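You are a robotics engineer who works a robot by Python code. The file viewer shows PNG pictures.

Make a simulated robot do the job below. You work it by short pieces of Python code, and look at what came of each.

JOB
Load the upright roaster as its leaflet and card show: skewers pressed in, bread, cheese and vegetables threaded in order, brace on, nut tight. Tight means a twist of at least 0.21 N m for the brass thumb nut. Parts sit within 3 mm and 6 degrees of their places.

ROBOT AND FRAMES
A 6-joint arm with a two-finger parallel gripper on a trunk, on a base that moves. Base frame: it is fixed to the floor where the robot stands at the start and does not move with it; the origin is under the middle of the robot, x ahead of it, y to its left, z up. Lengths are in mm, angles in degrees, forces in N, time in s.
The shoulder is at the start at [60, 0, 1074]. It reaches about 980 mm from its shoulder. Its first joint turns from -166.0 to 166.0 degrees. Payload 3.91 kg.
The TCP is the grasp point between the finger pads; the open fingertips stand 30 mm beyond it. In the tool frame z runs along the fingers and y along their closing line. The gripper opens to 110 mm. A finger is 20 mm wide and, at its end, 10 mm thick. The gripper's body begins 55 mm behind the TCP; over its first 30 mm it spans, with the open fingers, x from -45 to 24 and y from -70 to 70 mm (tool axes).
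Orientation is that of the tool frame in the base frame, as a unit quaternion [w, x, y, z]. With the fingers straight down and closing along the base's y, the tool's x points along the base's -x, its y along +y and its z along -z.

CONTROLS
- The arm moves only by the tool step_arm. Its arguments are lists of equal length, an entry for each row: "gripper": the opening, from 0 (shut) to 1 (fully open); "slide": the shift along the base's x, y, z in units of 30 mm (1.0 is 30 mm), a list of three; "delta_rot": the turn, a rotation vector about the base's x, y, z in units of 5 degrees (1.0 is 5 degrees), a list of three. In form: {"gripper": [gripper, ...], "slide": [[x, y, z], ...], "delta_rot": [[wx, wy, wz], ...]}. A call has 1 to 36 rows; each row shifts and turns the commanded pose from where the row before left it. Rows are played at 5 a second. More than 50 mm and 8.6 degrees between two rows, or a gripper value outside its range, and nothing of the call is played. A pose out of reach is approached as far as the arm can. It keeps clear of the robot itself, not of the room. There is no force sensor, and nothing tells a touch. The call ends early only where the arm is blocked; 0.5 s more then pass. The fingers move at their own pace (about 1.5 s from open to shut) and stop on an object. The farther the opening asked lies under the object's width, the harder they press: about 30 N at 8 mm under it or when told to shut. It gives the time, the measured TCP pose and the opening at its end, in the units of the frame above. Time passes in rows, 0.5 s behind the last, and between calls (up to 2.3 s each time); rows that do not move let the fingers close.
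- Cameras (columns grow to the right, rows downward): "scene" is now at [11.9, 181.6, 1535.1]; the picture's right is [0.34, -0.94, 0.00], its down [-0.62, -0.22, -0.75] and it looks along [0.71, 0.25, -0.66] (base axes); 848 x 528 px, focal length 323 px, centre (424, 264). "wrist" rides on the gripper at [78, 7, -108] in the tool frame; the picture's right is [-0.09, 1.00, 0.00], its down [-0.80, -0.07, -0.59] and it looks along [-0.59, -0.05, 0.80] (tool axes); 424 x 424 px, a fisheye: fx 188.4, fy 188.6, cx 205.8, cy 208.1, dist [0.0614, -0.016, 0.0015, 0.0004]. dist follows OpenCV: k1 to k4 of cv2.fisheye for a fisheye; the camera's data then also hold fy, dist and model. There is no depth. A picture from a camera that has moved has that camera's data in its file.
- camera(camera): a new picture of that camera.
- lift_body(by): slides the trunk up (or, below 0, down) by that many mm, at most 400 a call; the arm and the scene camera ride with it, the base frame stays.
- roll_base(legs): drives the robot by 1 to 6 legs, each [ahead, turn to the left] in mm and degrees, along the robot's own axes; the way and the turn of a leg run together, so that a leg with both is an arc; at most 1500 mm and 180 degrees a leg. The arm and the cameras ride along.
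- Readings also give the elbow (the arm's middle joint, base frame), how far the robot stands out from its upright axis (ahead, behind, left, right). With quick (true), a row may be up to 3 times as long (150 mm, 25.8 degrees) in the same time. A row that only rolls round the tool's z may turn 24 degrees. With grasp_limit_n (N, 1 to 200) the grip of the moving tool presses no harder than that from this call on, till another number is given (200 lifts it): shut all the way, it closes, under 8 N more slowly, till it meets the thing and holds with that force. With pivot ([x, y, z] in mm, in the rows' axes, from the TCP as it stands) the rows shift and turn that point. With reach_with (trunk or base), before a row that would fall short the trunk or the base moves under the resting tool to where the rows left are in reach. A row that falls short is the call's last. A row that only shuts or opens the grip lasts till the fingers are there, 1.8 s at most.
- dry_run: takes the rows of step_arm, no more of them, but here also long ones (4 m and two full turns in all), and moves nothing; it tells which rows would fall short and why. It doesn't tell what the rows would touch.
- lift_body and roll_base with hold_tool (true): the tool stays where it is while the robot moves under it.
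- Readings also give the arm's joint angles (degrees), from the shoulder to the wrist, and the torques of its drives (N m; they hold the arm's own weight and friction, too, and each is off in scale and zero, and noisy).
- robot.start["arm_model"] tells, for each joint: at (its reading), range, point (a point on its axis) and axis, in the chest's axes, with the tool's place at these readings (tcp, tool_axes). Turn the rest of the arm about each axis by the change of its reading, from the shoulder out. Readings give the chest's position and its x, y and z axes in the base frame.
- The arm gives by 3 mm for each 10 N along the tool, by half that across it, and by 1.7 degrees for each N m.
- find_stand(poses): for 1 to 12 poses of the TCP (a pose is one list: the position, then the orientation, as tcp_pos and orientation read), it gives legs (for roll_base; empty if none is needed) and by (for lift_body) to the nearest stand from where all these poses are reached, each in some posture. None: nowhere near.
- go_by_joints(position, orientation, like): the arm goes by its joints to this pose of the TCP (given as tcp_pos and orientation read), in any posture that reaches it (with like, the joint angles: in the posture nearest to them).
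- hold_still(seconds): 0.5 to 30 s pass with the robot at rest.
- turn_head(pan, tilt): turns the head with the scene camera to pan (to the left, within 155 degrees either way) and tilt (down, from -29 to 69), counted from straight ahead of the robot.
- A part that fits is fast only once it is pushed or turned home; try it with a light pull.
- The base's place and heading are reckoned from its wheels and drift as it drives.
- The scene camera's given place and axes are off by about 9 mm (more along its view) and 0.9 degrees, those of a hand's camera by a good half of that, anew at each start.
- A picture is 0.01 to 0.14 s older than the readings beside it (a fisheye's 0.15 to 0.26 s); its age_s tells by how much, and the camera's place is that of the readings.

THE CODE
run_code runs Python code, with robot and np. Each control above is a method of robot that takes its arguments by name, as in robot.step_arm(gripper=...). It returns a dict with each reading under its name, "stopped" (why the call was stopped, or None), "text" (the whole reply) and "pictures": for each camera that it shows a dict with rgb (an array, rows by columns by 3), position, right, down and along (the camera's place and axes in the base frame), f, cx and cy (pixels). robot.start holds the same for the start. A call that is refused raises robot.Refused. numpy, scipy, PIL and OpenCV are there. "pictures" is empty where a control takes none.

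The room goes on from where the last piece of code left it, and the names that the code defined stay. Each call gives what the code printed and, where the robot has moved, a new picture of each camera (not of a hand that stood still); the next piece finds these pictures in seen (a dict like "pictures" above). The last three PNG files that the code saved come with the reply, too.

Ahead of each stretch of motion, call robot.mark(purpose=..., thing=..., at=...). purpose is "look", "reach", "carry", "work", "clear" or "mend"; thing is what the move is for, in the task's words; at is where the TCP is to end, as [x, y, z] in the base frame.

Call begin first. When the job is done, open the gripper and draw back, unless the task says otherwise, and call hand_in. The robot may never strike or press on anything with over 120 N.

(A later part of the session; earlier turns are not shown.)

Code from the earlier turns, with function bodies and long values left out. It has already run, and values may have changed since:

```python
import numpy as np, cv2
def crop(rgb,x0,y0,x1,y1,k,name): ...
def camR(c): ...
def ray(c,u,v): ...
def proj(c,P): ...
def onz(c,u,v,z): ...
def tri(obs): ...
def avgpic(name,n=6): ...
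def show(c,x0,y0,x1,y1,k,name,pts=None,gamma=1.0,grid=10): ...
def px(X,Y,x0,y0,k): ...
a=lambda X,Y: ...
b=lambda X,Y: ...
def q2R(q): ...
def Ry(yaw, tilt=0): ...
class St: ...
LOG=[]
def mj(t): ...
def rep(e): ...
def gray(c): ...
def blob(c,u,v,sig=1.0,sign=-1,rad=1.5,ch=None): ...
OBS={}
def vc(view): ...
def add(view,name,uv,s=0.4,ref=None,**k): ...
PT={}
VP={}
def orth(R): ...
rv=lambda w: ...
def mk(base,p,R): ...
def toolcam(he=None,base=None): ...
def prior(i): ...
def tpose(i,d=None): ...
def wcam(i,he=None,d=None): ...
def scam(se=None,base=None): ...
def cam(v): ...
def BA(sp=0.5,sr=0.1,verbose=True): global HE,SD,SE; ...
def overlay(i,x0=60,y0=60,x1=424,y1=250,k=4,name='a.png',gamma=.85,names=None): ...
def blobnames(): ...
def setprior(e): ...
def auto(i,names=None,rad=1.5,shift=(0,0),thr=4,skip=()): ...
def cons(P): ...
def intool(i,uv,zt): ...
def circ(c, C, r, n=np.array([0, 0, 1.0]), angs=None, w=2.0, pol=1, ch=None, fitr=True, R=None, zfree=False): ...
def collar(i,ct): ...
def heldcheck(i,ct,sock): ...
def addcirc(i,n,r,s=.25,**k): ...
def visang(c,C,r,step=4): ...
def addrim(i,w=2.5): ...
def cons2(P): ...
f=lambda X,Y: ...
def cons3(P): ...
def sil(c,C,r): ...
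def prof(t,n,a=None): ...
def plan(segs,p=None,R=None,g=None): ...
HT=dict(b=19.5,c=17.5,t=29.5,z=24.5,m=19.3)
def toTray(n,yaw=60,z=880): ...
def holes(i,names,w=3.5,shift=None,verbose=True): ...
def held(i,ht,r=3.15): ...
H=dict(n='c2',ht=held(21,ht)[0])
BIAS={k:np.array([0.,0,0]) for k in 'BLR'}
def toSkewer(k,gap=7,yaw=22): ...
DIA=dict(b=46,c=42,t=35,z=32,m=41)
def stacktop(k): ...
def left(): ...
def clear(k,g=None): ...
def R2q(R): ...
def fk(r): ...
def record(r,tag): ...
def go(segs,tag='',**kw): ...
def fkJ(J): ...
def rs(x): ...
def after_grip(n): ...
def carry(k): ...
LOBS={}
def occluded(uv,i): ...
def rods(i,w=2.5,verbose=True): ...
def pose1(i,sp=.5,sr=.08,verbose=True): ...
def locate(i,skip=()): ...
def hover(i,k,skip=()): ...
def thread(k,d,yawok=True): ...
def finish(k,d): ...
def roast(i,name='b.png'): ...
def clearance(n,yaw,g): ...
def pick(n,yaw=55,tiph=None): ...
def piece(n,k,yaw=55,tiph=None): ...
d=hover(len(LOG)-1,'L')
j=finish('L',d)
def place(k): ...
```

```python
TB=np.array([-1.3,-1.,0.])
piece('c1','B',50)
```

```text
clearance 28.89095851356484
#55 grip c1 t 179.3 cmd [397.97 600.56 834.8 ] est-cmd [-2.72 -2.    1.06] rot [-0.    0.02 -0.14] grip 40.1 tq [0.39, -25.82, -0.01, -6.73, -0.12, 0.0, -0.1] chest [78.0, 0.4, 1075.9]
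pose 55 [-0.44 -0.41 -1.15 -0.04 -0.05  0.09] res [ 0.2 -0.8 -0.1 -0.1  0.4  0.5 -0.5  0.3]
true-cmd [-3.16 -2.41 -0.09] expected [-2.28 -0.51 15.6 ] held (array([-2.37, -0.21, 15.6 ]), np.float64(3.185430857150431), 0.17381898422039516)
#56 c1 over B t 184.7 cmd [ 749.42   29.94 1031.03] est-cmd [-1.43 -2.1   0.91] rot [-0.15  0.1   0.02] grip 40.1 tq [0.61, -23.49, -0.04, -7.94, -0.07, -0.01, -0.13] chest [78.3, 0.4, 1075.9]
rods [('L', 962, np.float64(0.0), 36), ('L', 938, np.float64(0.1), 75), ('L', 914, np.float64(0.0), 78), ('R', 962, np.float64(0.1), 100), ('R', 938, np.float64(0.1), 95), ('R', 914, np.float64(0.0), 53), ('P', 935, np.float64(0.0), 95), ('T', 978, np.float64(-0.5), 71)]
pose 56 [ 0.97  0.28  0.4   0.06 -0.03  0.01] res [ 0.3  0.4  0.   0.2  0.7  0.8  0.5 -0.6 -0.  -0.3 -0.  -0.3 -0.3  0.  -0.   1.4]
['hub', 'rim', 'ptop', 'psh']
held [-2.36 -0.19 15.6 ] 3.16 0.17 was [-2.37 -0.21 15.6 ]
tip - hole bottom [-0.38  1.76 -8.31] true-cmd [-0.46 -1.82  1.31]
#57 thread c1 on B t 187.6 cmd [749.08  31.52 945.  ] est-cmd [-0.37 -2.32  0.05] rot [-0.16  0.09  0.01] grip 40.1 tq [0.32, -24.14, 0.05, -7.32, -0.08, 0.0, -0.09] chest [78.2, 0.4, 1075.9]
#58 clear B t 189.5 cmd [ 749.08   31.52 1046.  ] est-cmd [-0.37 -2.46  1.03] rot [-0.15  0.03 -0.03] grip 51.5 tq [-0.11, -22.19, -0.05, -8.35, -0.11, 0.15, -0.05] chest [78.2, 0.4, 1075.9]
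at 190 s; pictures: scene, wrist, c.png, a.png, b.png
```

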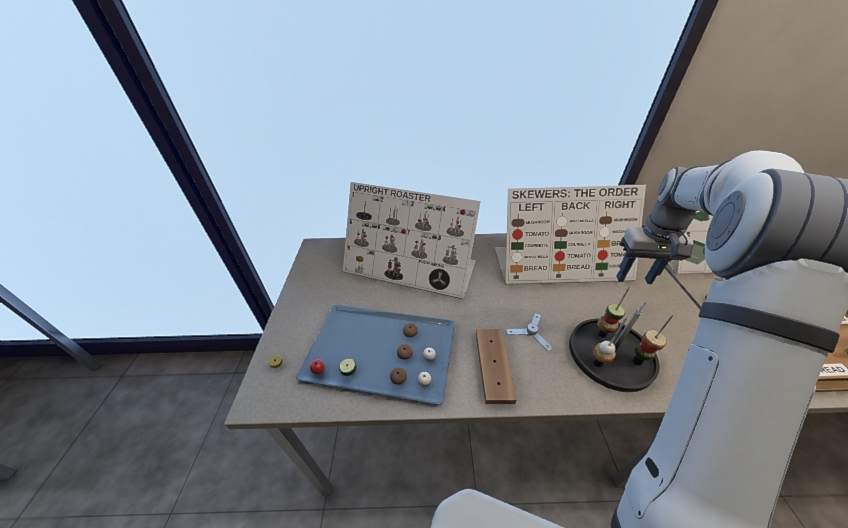

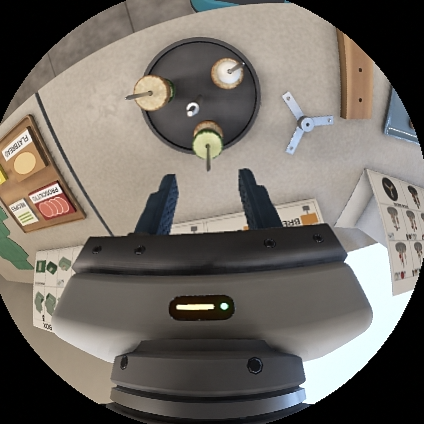

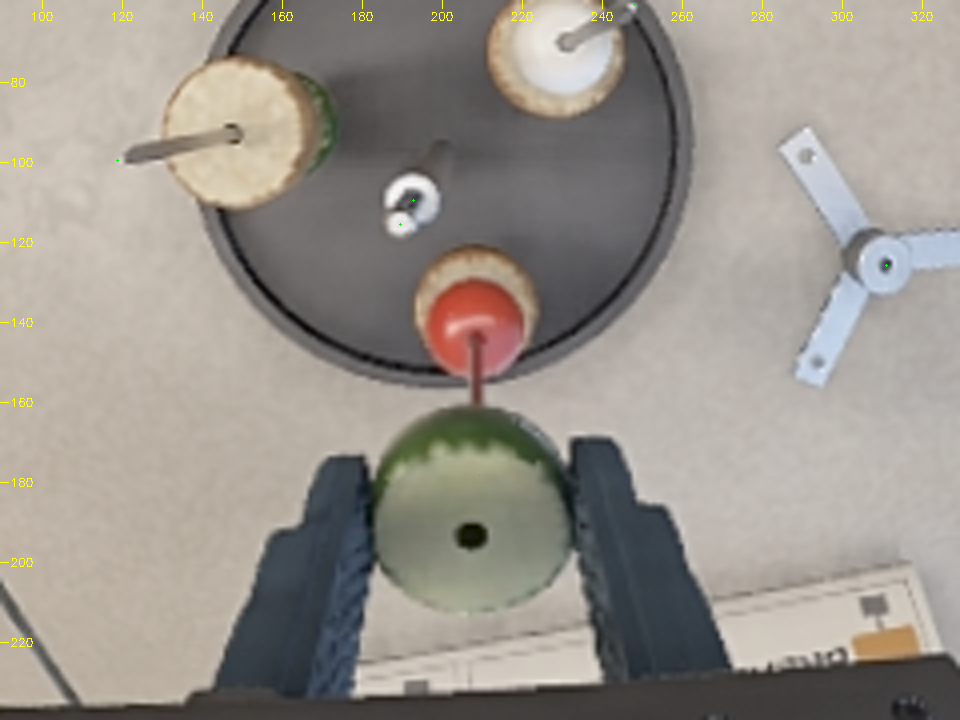

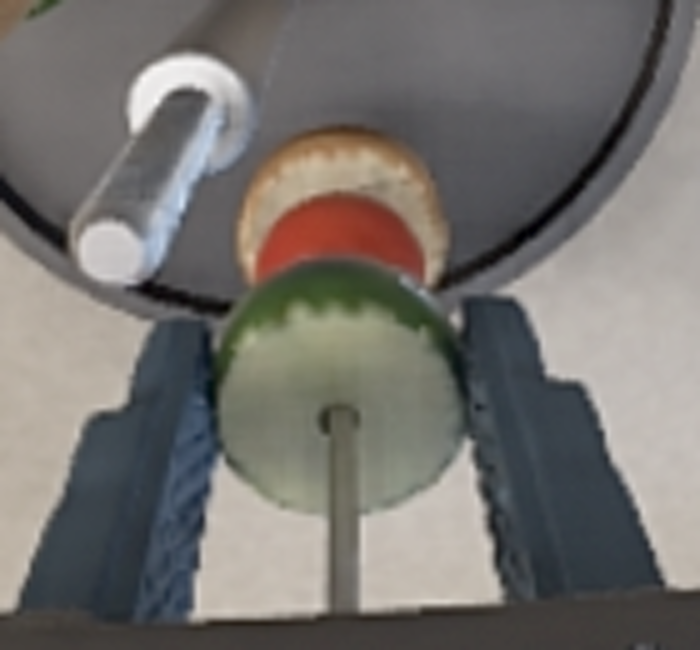

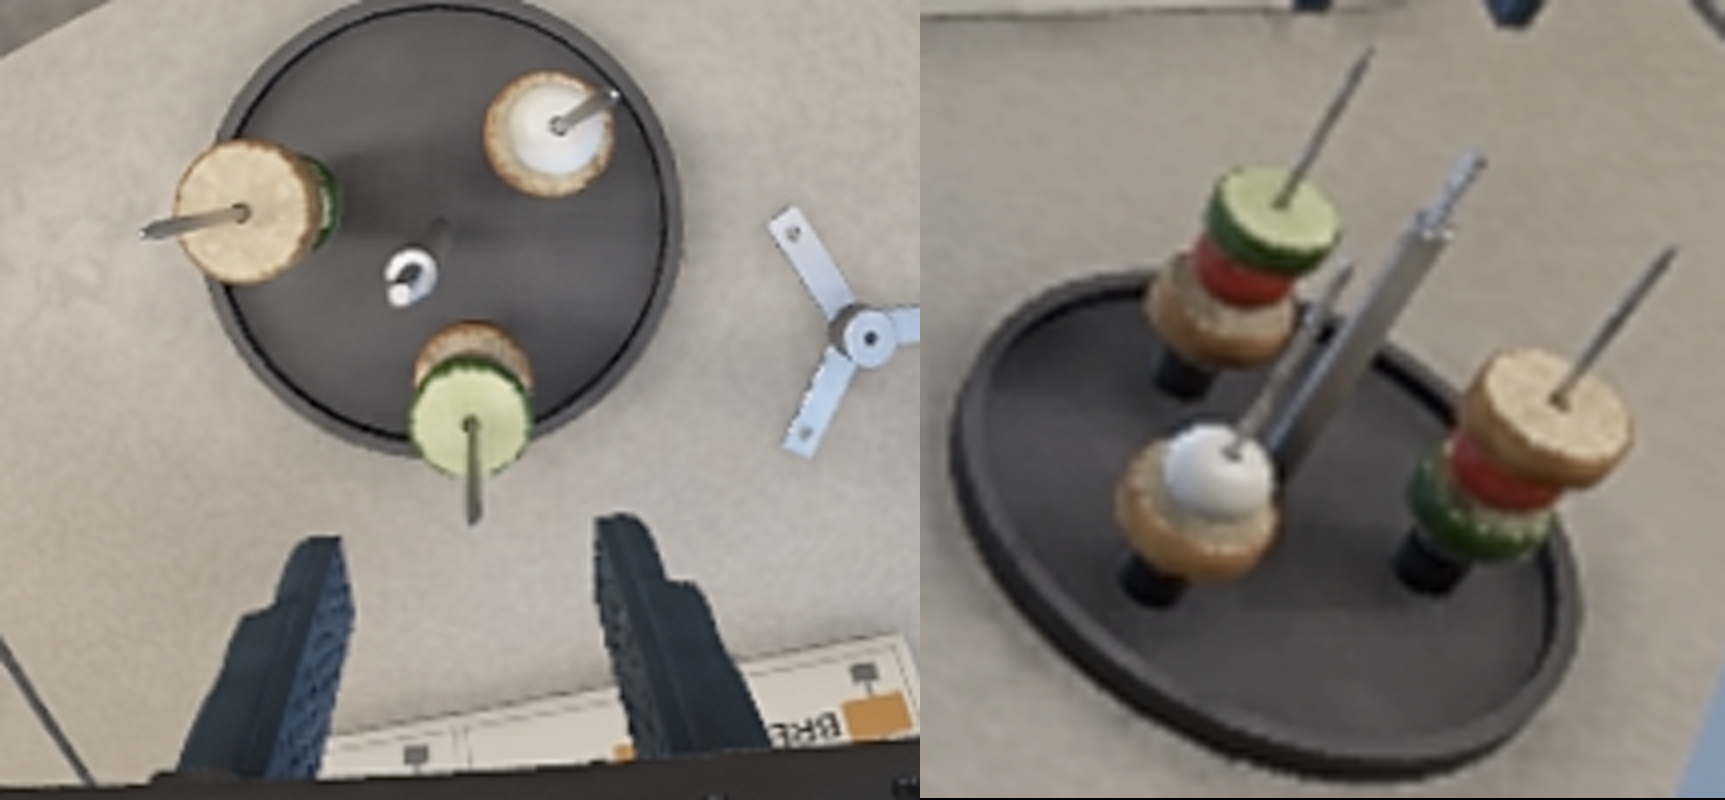

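```python
def rebias():
    global TB
    m=np.mean([e['pp']-e['cp'] for e in LOG[-8:]],0)*[1,1,0]
    TB=m+[-.6,-.4,0]
    for k in 'BLR': BIAS[k]=m+[0,.2,0]
    print('bias',m)
rebias();DIA['c']=41.5
piece('c0','L',42)
```

```text
bias [-1.   -1.76  0.  ]
clearance 13.336277985669636
#59 grip c0 t 196.1 cmd [332.08 579.09 834.8 ] est-cmd [-1.44 -3.45  0.51] rot [-0.05  0.04 -0.17] grip 42.3 tq [0.28, -23.04, 0.05, -5.37, -0.08, -0.06, -0.09] chest [77.9, 0.2, 1075.9]
pose 59 [-0.03  0.16 -0.68  0.02  0.02  0.08] res [-0.3 -0.1  0.5 -0.1  0.1  0.3 -0.  -0.1]
true-cmd [-1.46 -3.28 -0.17] expected [-0.66  0.92 15.58] held (array([-0.79, -0.21, 15.58]), np.float64(3.263187055690886), 0.1824111912748945)
#60 c0 over L t 201.5 cmd [ 650.11   28.85 1030.8 ] est-cmd [-1.53 -4.29  0.29] rot [0.01 0.   0.04] grip 42.3 tq [0.73, -17.86, -0.02, -7.69, -0.09, -0.01, -0.12] chest [78.1, 0.4, 1075.9]
rods [('R', 962, np.float64(0.0), 76), ('R', 938, np.float64(-0.1), 71), ('R', 914, np.float64(0.0), 69)]
pose 60 [ 0.68  0.85  1.02  0.07 -0.05  0.03] res [ 0.5 -0.   0.1  1.  -0.   0.3  0. ]
['hub', 'rim']
held [-0.93 -0.19 15.58] 3.2 0.16 was [-0.79 -0.21 15.58]
tip - hole bottom [-0.31  1.76 -8.31] true-cmd [-0.84 -3.44  1.31]
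#61 thread c0 on L t 204.2 cmd [649.83  30.44 954.  ] est-cmd [-0.77 -4.06 -0.98] rot [ 0.06  0.01 -0.01] grip 42.3 tq [0.44, -19.95, -0.06, -6.66, -0.05, 0.07, -0.12] chest [78.3, 0.4, 1075.9]
#62 clear L t 206.0 cmd [ 649.83   30.44 1046.  ] est-cmd [-0.43 -3.74  0.53] rot [ 0.03 -0.05  0.01] grip 50.5 tq [0.33, -17.7, -0.07, -7.79, -0.09, 0.14, -0.11] chest [78.1, 0.4, 1075.9]
at 206 s; pictures: scene, wrist, c.png, a.png, b.png
```

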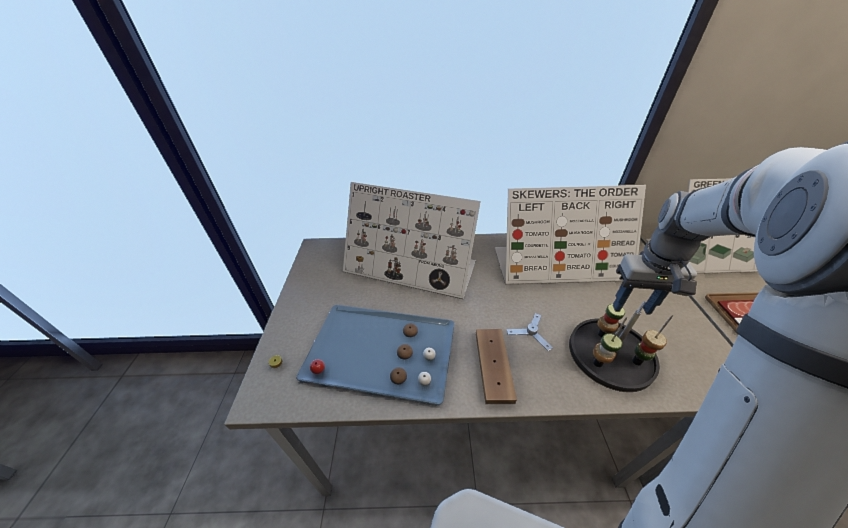

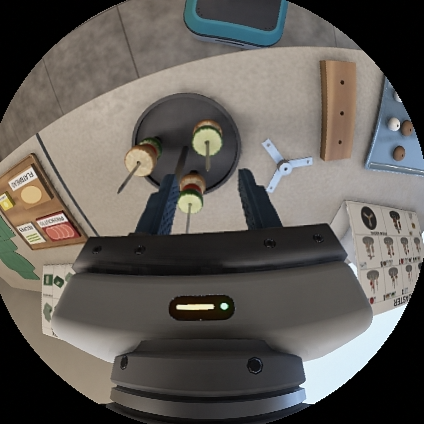

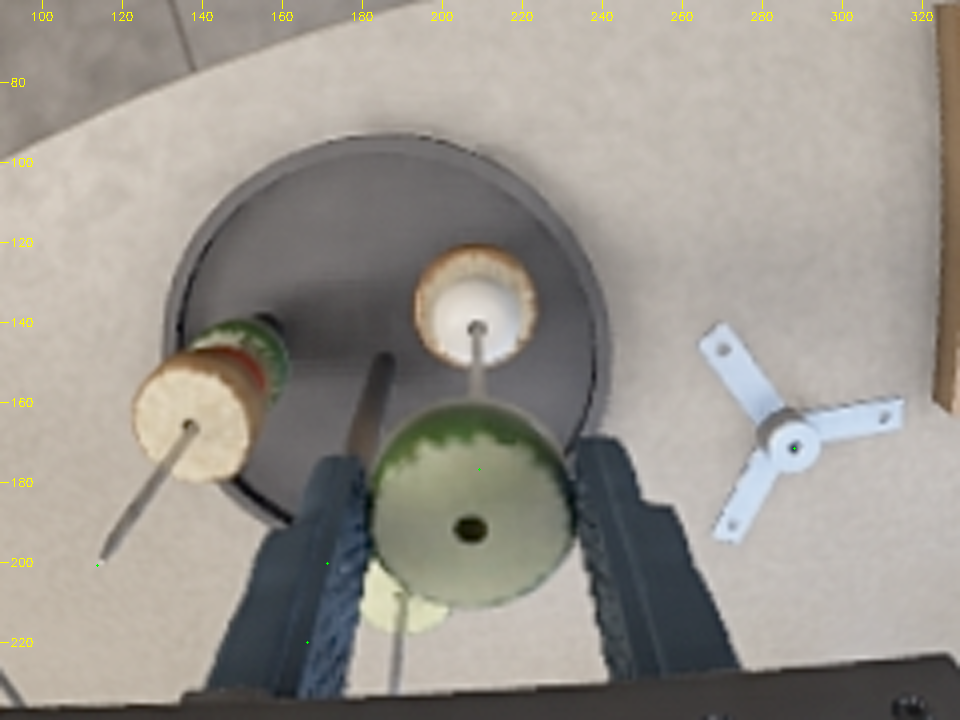

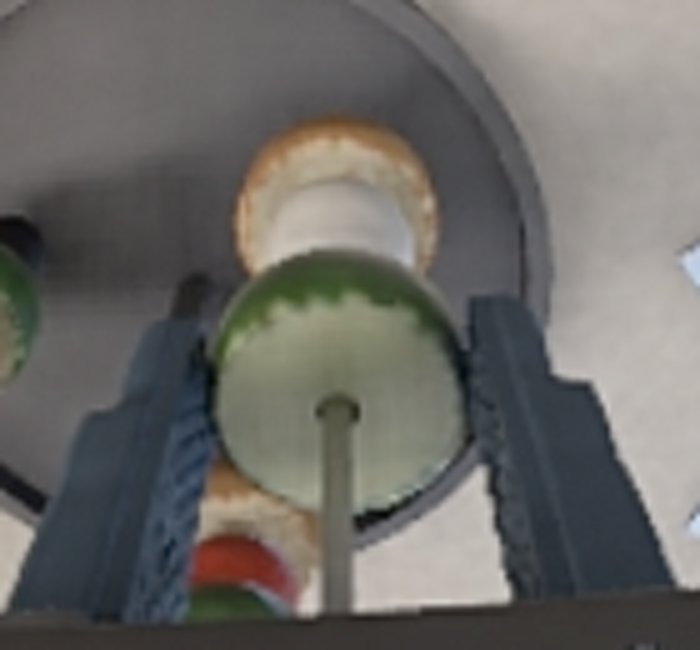

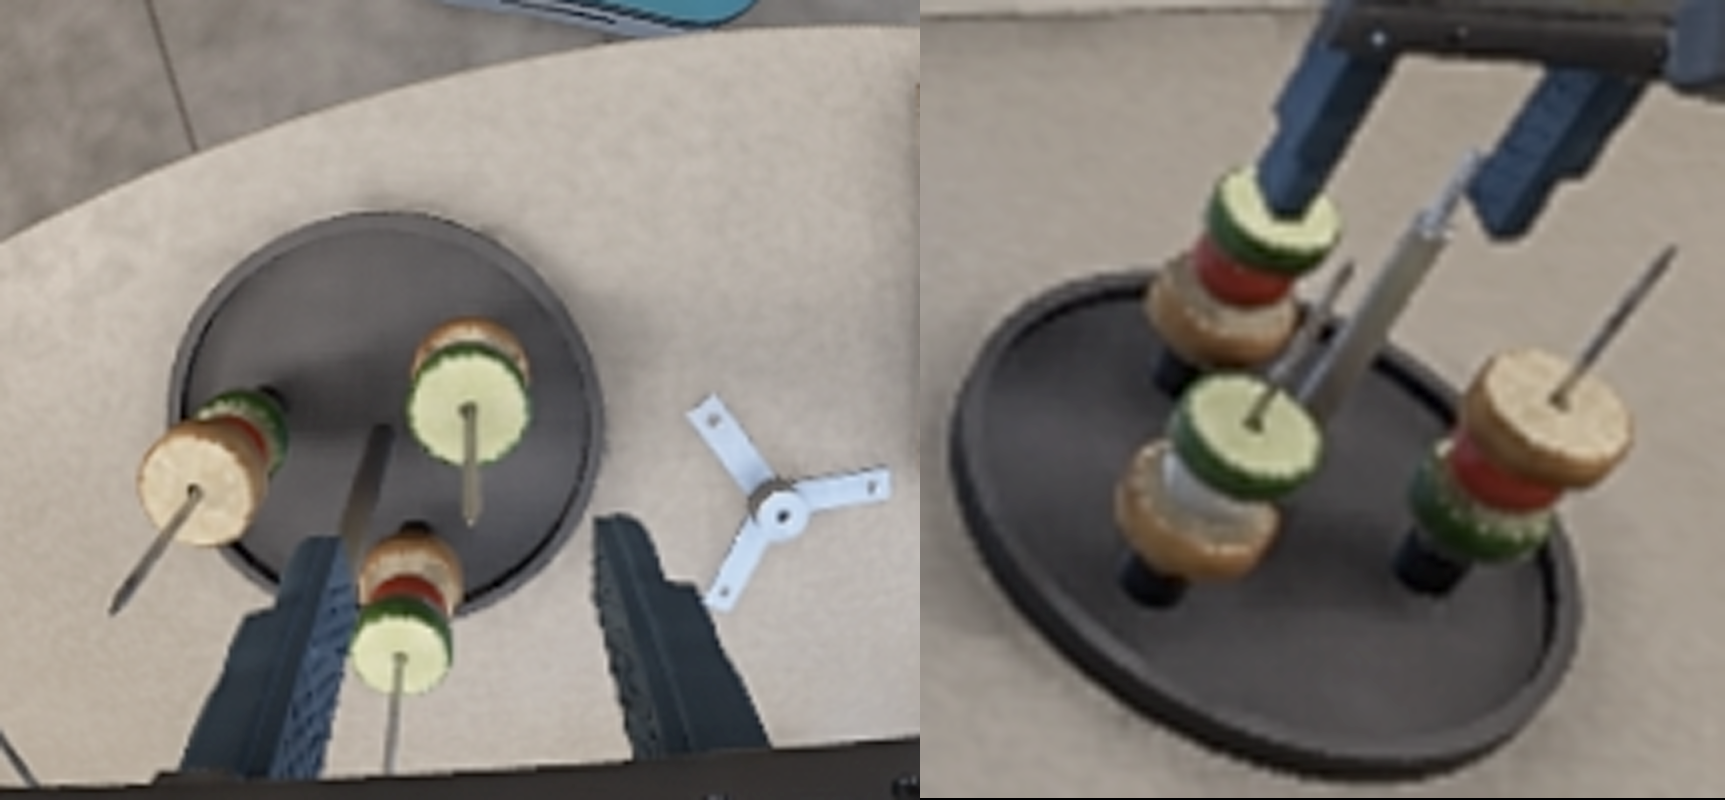

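```python
def axisz(c,k,uv):
    o,d=ray(c,*uv);T=PT['tip'+k] if k in 'BLR' else PT['psh'];t=((T[:2]-o[:2])@d[:2])/(d[:2]@d[:2]);P=o+t*d;return round(P[2],1),round(np.linalg.norm(P[:2]-T[:2]),1)
locate(62)
for k,q in dict(R=(195,490),L=(469,409),B=(400,657)).items(): print(k,axisz(cam(62),k,px(*q,90,40,4)),stacktop(k))
for k,r in dict(R=21,L=19,B=19).items():
    C,r_,rms=circ(cam(62),np.r_[PT['tip'+k][:2],stacktop(k)],r,ch=lambda im:im[...,2],w=3);print(k,C-PT['tip'+k],r_,rms,axisz(cam(62),k,proj(cam(62),C)))
c=cam(29);A=np.radians(np.arange(0,360,15))
def fp(n,yaw,g,z): 
    return np.array([np.r_[PT[n][:2],z]+Ry(yaw)@[x,s*y,0] for s in(-1,1) for x in np.linspace(-10,10,5) for y in(g/2,g/2+10)])
show(cam(28),230,0,350,100,8,'a.png',pts=proj(cam(28),fp('t0',32,47,809)))
show(cam(20),310,50,410,150,9,'b.png',pts=proj(cam(20),fp('t0',32,47,809)))
```

```text
rods [('R', 962, np.float64(0.0), 93), ('R', 938, np.float64(0.0), 76), ('R', 914, np.float64(0.0), 83)]
pose 62 [-0.22  0.88 -1.05  0.    0.01  0.05] res [-0.7 -0.8  1.9  0.7  0.   0.   0. ]
['hub', 'rim']
R (np.float64(907.9), np.float64(1.5)) 905.2
L (np.float64(899.0), np.float64(0.2)) 900.2
B (np.float64(909.1), np.float64(0.5)) 905.2
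R [  1.57  -1.87 -85.66] 21.17462338308334 0.27137123922277795 (np.float64(909.1), np.float64(1.0))
L [  0.26  -0.36 -90.52] 19.441558526043767 0.2229018996425592 (np.float64(900.7), np.float64(0.4))
B [  2.61  -0.35 -85.73] 19.032204422027753 0.23383090051556896 (np.float64(908.7), np.float64(0.7))
at 206 s; pictures: a.png, b.png
```

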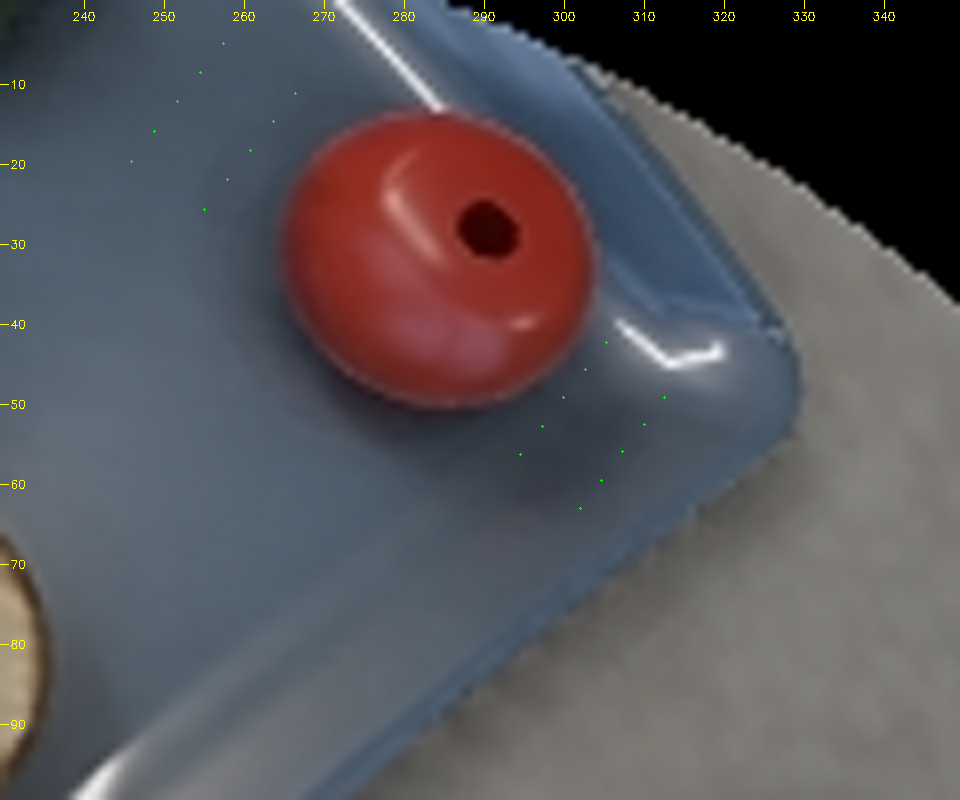

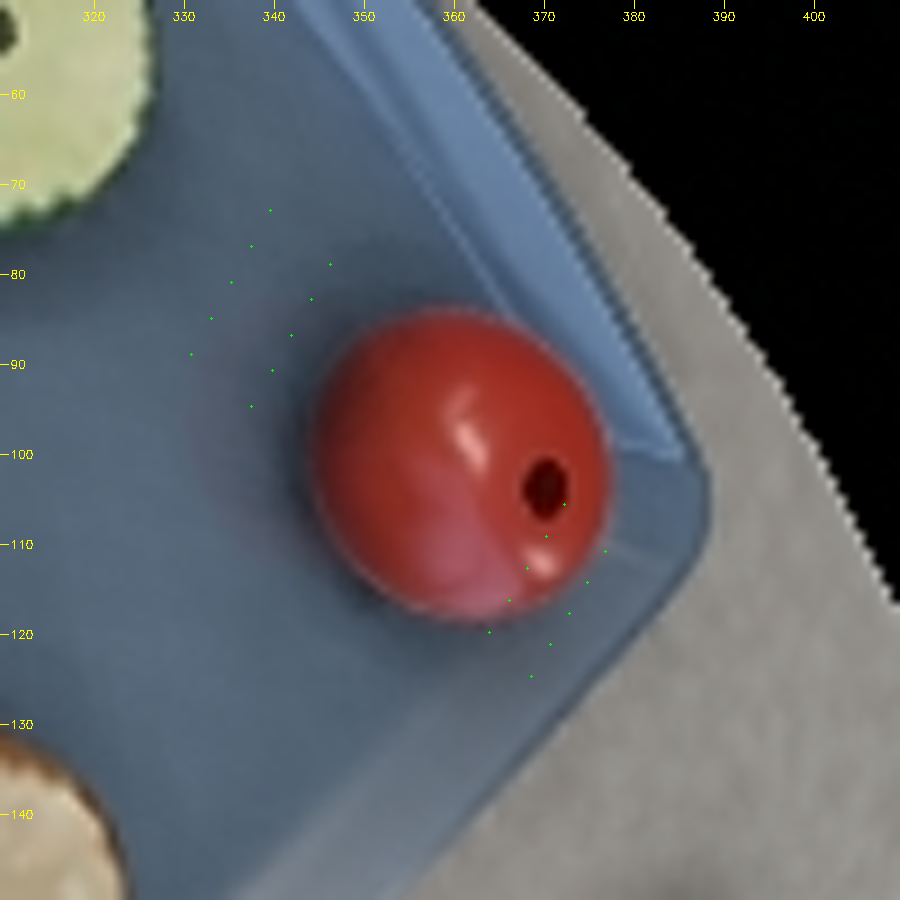

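```python
def topfit(views,k,r,z,ch=lambda im:im[...,2],pol=1):
    ob=[]
    for i in views:
        C,r_,rms=circ(cam(i),np.r_[PT['tip'+k][:2],z],r,ch=ch,w=3,pol=pol);ob.append((cam(i),*proj(cam(i),C)));print('  ',i,C,round(r_,2),round(rms,2))
    P,res=tri(ob);print(k,P-np.r_[PT['tip'+k][:2],0],res)
for i in (54,58,41,45,50,37,33,25): locate(i)
topfit([54,56,58,60,62],'R',21,906)
topfit([58,62],'B',19,906)
topfit([25,31,33,35,37,39],'R',19,856)
topfit([37,39,41,43,45],'L',21,858)
```

```text
rods [('L', 962, np.float64(0.0), 73), ('L', 938, np.float64(-0.1), 34), ('L', 914, np.float64(-0.2), 36), ('P', 905, np.float64(1.0), 23)]
pose 54 [-0.06  0.18 -1.4  -0.31 -0.04  0.05] res [-0.5 -1.1 -1.2  0.7  0.9 -0.3  0.1  0.4  0.7 -2.7]
['hub', 'rim', 'ptop']
rods [('L', 962, np.float64(0.0), 26), ('L', 938, np.float64(0.0), 88), ('R', 962, np.float64(0.1), 94), ('R', 938, np.float64(0.0), 77), ('R', 914, np.float64(0.5), 44), ('T', 978, np.float64(-0.8), 72)]
pose 58 [-0.3   0.1  -0.43  0.02 -0.03  0.11] res [ 0.2 -0.4  0.   0.4  0.7  0.   0.6 -0.7 -0.  -0.  -0.3 -0.  -1.4  2.3]
['hub', 'rim', 'ptop', 'psh']
rods [('L', 962, np.float64(0.2), 57), ('L', 938, np.float64(0.1), 107), ('R', 962, np.float64(0.0), 115), ('R', 938, np.float64(0.1), 56), ('R', 914, np.float64(0.2), 66), ('P', 935, np.float64(-0.2), 90), ('T', 978, np.float64(1.6), 87)]
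pose 41 [-1.07  0.92 -0.77 -0.06  0.    0.07] res [-0.3 -0.2  0.2 -0.1 -0.1 -0.8 -0.6 -0.3  0.  -0.3 -0.6  0.6 -4.6]
['hub', 'ptop', 'psh']
rods [('L', 962, np.float64(0.1), 80), ('L', 938, np.float64(0.1), 45), ('L', 914, np.float64(-0.1), 31), ('P', 935, np.float64(-0.2), 39), ('P', 905, np.float64(0.2), 22), ('T', 978, np.float64(-0.1), 62)]
pose 45 [-0.28 -0.61 -0.76 -0.01 -0.07  0.04] res [ 0.2 -0.3 -0.4  1.6  0.1 -1.6  0.2  0.1 -0.2 -0.2  0.4  0.6 -0.6  0.3]
['hub', 'rim', 'ptop', 'psh']
rods [('L', 914, np.float64(0.3), 50), ('R', 962, np.float64(-0.1), 75), ('R', 938, np.float64(-0.1), 78), ('R', 914, np.float64(0.0), 42)]
pose 50 [-0.98  0.61  0.15  0.04 -0.    0.  ] res [ 0.  -0.3  0.3  1.  -0.8  0.4  0.4  0.1]
['hub', 'rim']
rods [('R', 962, np.float64(-0.1), 78), ('R', 938, np.float64(-0.1), 84), ('R', 914, np.float64(-0.1), 42)]
pose 37 [-0.48  0.32 -0.65  0.02  0.02  0.02] res [-0.5 -0.4  1.7  0.5  0.1  0.1  0.2]
['hub', 'rim']
rods [('R', 962, np.float64(0.1), 128), ('R', 938, np.float64(0.1), 53), ('R', 914, np.float64(0.2), 58), ('P', 935, np.float64(-0.2), 92), ('T', 978, np.float64(0.1), 91)]
pose 33 [-0.69  0.97 -1.13 -0.05 -0.    0.05] res [-0.3 -0.4  0.3 -0.2  0.6 -0.7 -0.2 -0.3 -0.5  0.6 -0.2]
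['hub', 'ptop', 'psh']
rods [('L', 962, np.float64(0.0), 79), ('L', 938, np.float64(0.0), 40), ('L', 914, np.float64(-0.2), 31), ('P', 935, np.float64(-0.2), 29), ('P', 905, np.float64(0.9), 30), ('T', 978, np.float64(-0.1), 37)]
pose 25 [ 0.08 -0.71 -1.75  0.05 -0.04  0.01] res [ 0.1 -0.1  0.4  1.2 -0.5 -1.  -0.1 -0.4 -0.  -0.   0.6  0.7 -2.5  0.4]
['hub', 'rim', 'ptop', 'psh']
   54 [705.   -60.15 906.  ] 21.92 0.31
   56 [703.38 -59.77 906.  ] 21.05 0.32
   58 [703.66 -60.1  906.  ] 21.14 0.29
   60 [703.23 -59.48 906.  ] 20.85 0.25
   62 [704.29 -60.06 906.  ] 21.11 0.27
R [  0.78  -1.53 906.01] [1.06, 0.55, 0.31, 0.71, 0.34]
   58 [751.99  29.52 906.  ] 18.91 0.25
   62 [752.79  30.07 906.  ] 18.96 0.23
B [  0.6   -0.92 907.95] [0.26, 0.26]
   25 [704.26 -59.74 856.  ] 19.45 0.17
   31 [703.75 -59.38 856.  ] 19.25 0.18
   33 [703.83 -59.84 856.  ] 19.32 0.18
   35 [704.23 -59.4  856.  ] 19.26 0.19
   37 [704.64 -59.78 856.  ] 19.43 0.18
   39 [703.83 -59.29 856.  ] 19.18 0.18
R [  0.74  -1.   856.92] [0.43, 0.31, 0.25, 0.21, 0.37, 0.34]
   37 [651.38  27.9  858.  ] 21.58 0.22
   39 [650.63  27.99 858.  ] 21.23 0.26
   41 [650.51  28.01 858.  ] 21.38 0.29
   43 [650.69  28.63 858.  ] 21.4 0.26
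   45 [650.41  28.27 858.  ] 21.38 0.25
L [  0.73   0.42 859.76] [0.29, 0.16, 0.07, 0.15, 0.42]
at 206 s; pictures: none, as the robot has not moved
```

```python
HT.update(b=20.3,c=18,t=30,z=25,m=20)
def rebias():
    global TB
    m=np.mean([e['pp']-e['cp'] for e in LOG[-3:]],0)*[1,1,0]
    TB=m+[-.8,-.4,0]
    for k in 'BLR': BIAS[k]=m+[-.2,.3,0]
    print('bias',m)
rebias()
i=pick('m2',45,2.5)
overlay(i,130,110,290,240,5,'a.png')
```

```text
bias [-0.91 -4.03 -0.  ]
clearance 32.457754367848835
#63 grip m2 t 212.1 cmd [507.82 502.49 834.3 ] est-cmd [-0.53 -3.82  1.01] rot [-0.01  0.05 -0.12] grip 41.2 tq [0.31, -23.69, -0.09, -5.8, -0.07, -0.02, -0.09] chest [77.9, 0.3, 1075.9]
pose 63 [-0.3   0.23 -0.38  0.    0.01  0.13] res [-0.1  0.8  0.3 -0.8]
true-cmd [-0.83 -3.59  0.64] expected [ 1.21  0.02 14.15] held (array([ 1.21, -0.25, 14.15]), np.float64(3.2864286972580827), 0.12325551066152797)
at 212 s; pictures: scene, wrist, a.png
```

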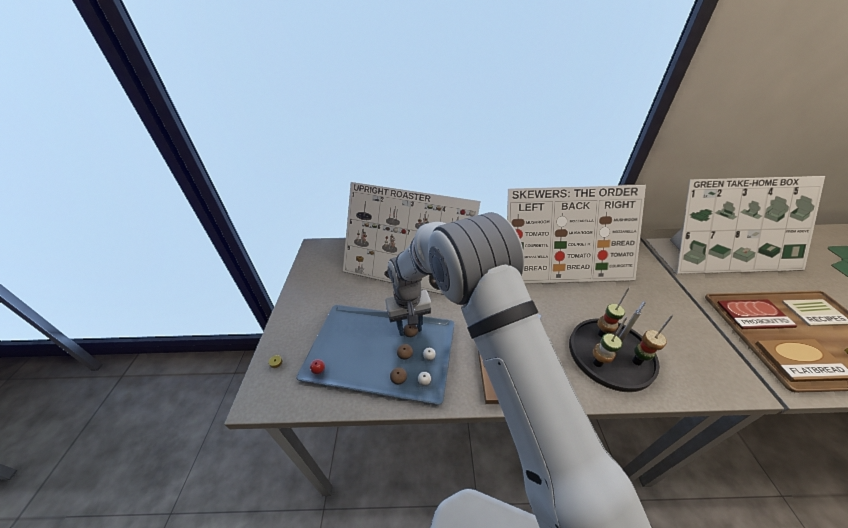

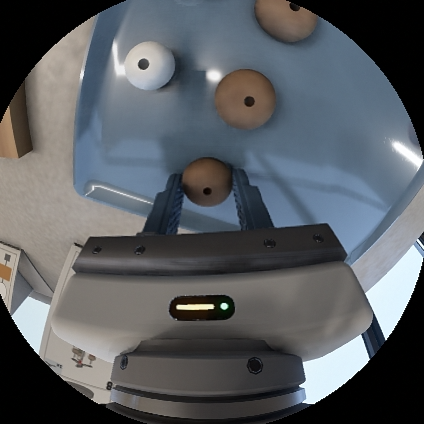

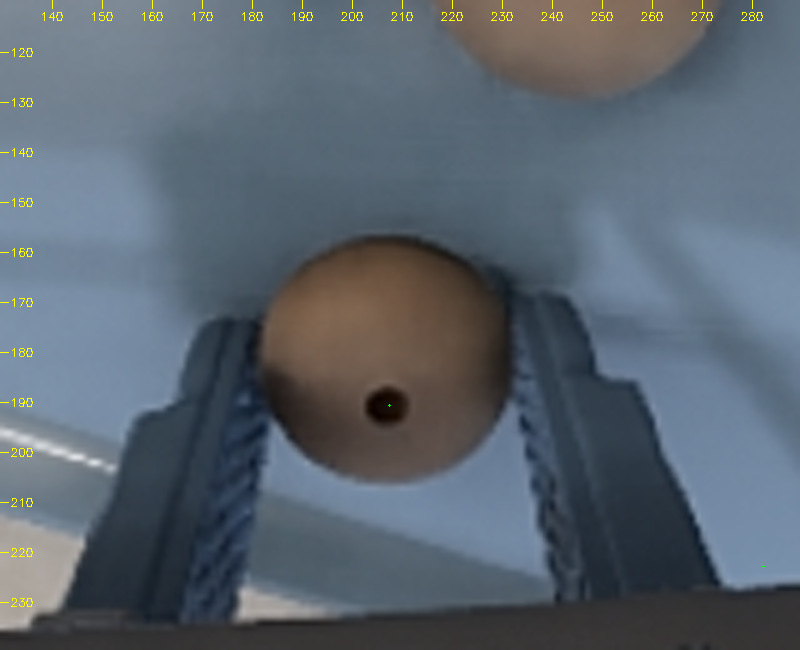

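```python
place('B')
```

```text
#64 m2 over B t 216.9 cmd [ 752.93   34.94 1032.07] est-cmd [ 0.43 -4.16  0.29] rot [0.04 0.01 0.08] grip 41.3 tq [0.04, -23.6, -0.03, -7.96, -0.11, 0.05, -0.05] chest [78.3, 0.4, 1075.9]
rods [('L', 962, np.float64(0.2), 106), ('L', 938, np.float64(0.1), 80), ('L', 914, np.float64(0.1), 47), ('R', 962, np.float64(0.1), 111), ('R', 938, np.float64(0.2), 107), ('T', 978, np.float64(0.0), 74)]
pose 64 [-0.07  0.17  0.28  0.07 -0.01  0.1 ] res [ 0.4  0.1  0.2  0.4  0.1  0.1  0.4 -0.5 -0.6 -0.3 -0.3 -0.3 -0.6  0. ]
['hub', 'rim', 'ptop', 'psh']
held [ 1.01 -0.27 14.15] 3.29 0.16 was [ 1.21 -0.25 14.15]
tip - hole bottom [-1.66  0.16 -7.57] true-cmd [ 0.36 -4.    0.57]
#65 thread m2 on B t 219.9 cmd [751.44  35.08 945.  ] est-cmd [-0.62 -5.27  0.22] rot [ 0.07 -0.02  0.17] grip 41.3 tq [0.13, -23.45, -0.01, -7.67, -0.08, -0.02, -0.09] chest [78.1, 0.4, 1075.9]
#66 clear B t 221.9 cmd [ 751.44   35.08 1046.  ] est-cmd [ 0.34 -5.27 -0.79] rot [ 0.06 -0.04  0.13] grip 50.0 tq [0.59, -22.42, 0.03, -8.4, -0.04, 0.1, -0.12] chest [78.3, 0.3, 1075.9]
at 222 s; pictures: scene, wrist, c.png, a.png, b.png
```

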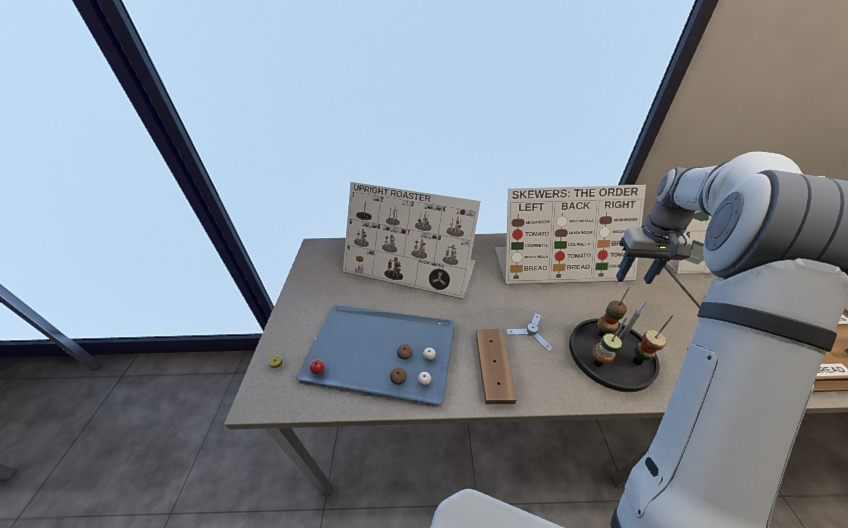

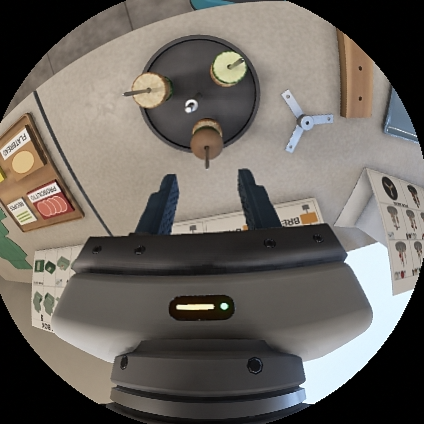

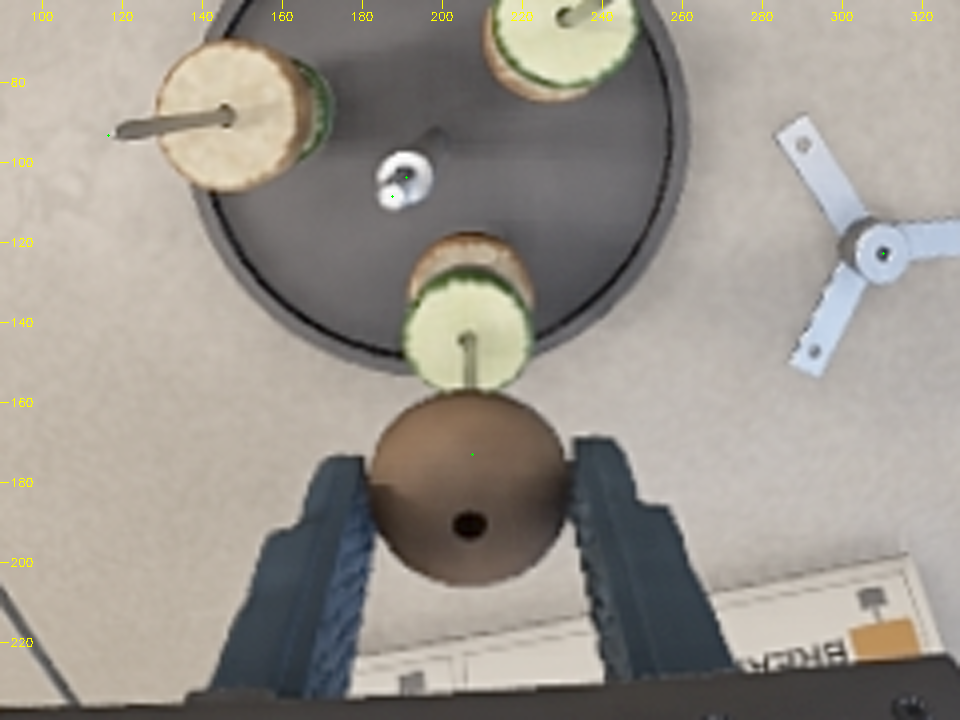

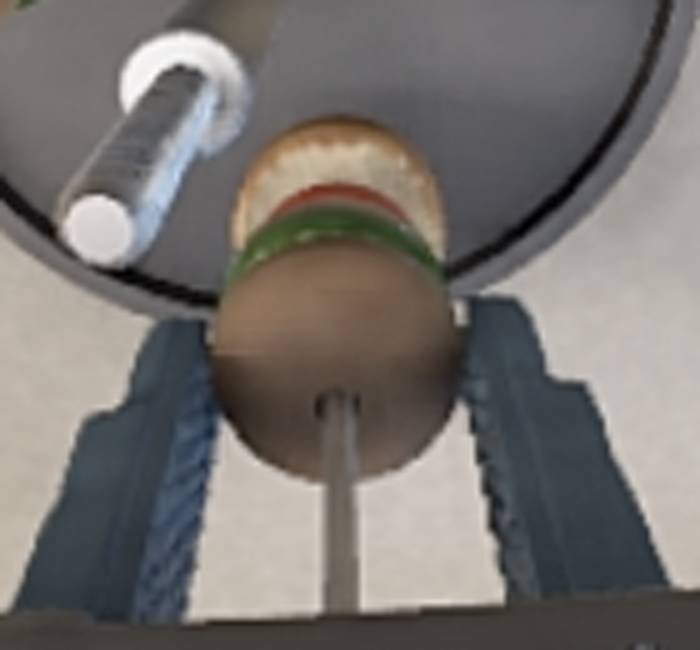

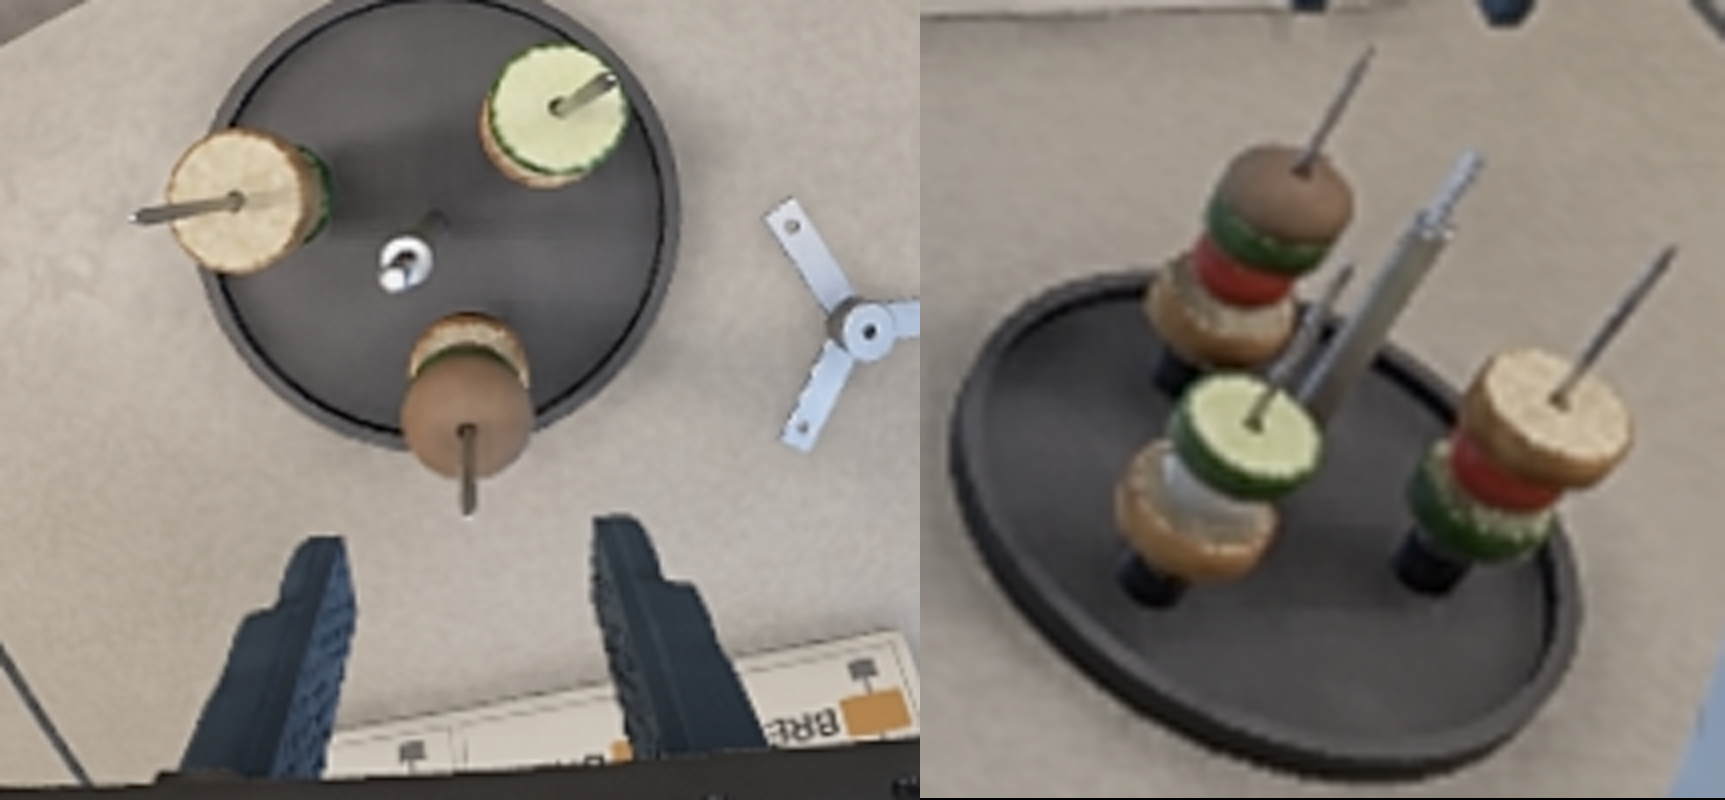

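```python
rebias();piece('z1','R',50)
```

```text
bias [ 0.05 -4.9  -0.  ]
clearance 9.609959663326936
#67 grip z1 t 227.8 cmd [462.57 418.19 835.8 ] est-cmd [ 0.2  -3.98  0.08] rot [-0.15  0.16  0.2 ] grip 31.0 tq [0.22, -22.39, 0.05, -5.28, -0.07, 0.1, -0.11] chest [78.1, 0.4, 1075.9]
pose 67 [-0.07 -0.34 -0.84  0.02 -0.02  0.18] res [-0.6 -0.  -0.2  0.3  1.4 -0.3]
true-cmd [ 0.13 -4.33 -0.76] expected [1.29 0.05 8.6 ] held (array([ 0.79, -0.25,  8.6 ]), np.float64(3.25924231829315), 0.11564260373426888)
#68 z1 over R t 232.7 cmd [ 703.93  -53.28 1031.46] est-cmd [-1.18 -5.27 -0.61] rot [-0.11 -0.02  0.11] grip 31.0 tq [0.08, -21.41, 0.11, -7.76, -0.09, 0.08, -0.08] chest [78.0, 0.4, 1075.9]
rods [('B', 938, np.float64(0.6), 75), ('L', 962, np.float64(-0.1), 79), ('L', 938, np.float64(0.0), 48), ('L', 914, np.float64(0.0), 68), ('P', 935, np.float64(-0.6), 33), ('P', 905, np.float64(0.7), 25), ('T', 978, np.float64(0.1), 50)]
pose 68 [ 0.61  0.01 -0.45  0.02 -0.01  0.09] res [ 0.2 -0.7 -0.   1.4 -0.6  0.2 -0.6 -0.2 -1.6  0.3 -0.  -0.   1.8 -1.9 -0.2]
['hub', 'rim', 'ptop', 'psh']
held [ 0.75 -0.25  8.6 ] 3.27 0.13 was [ 0.79 -0.25  8.6 ]
tip - hole bottom [ 0.36  0.7  -5.93] true-cmd [-0.57 -5.26 -1.07]
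#69 thread z1 on R t 235.4 cmd [704.25 -52.65 954.  ] est-cmd [-0.67 -5.26 -0.61] rot [-0.07  0.01  0.14] grip 31.0 tq [0.7, -22.17, 0.01, -6.9, -0.1, -0.02, -0.13] chest [78.2, 0.4, 1075.9]
#70 clear R t 237.3 cmd [ 704.25  -52.65 1046.  ] est-cmd [-1.76 -3.89  0.43] rot [-0.08 -0.07  0.12] grip 40.0 tq [0.85, -20.31, 0.06, -8.1, -0.11, 0.16, -0.15] chest [78.2, 0.4, 1075.9]
at 237 s; pictures: scene, wrist, c.png, a.png, b.png
```

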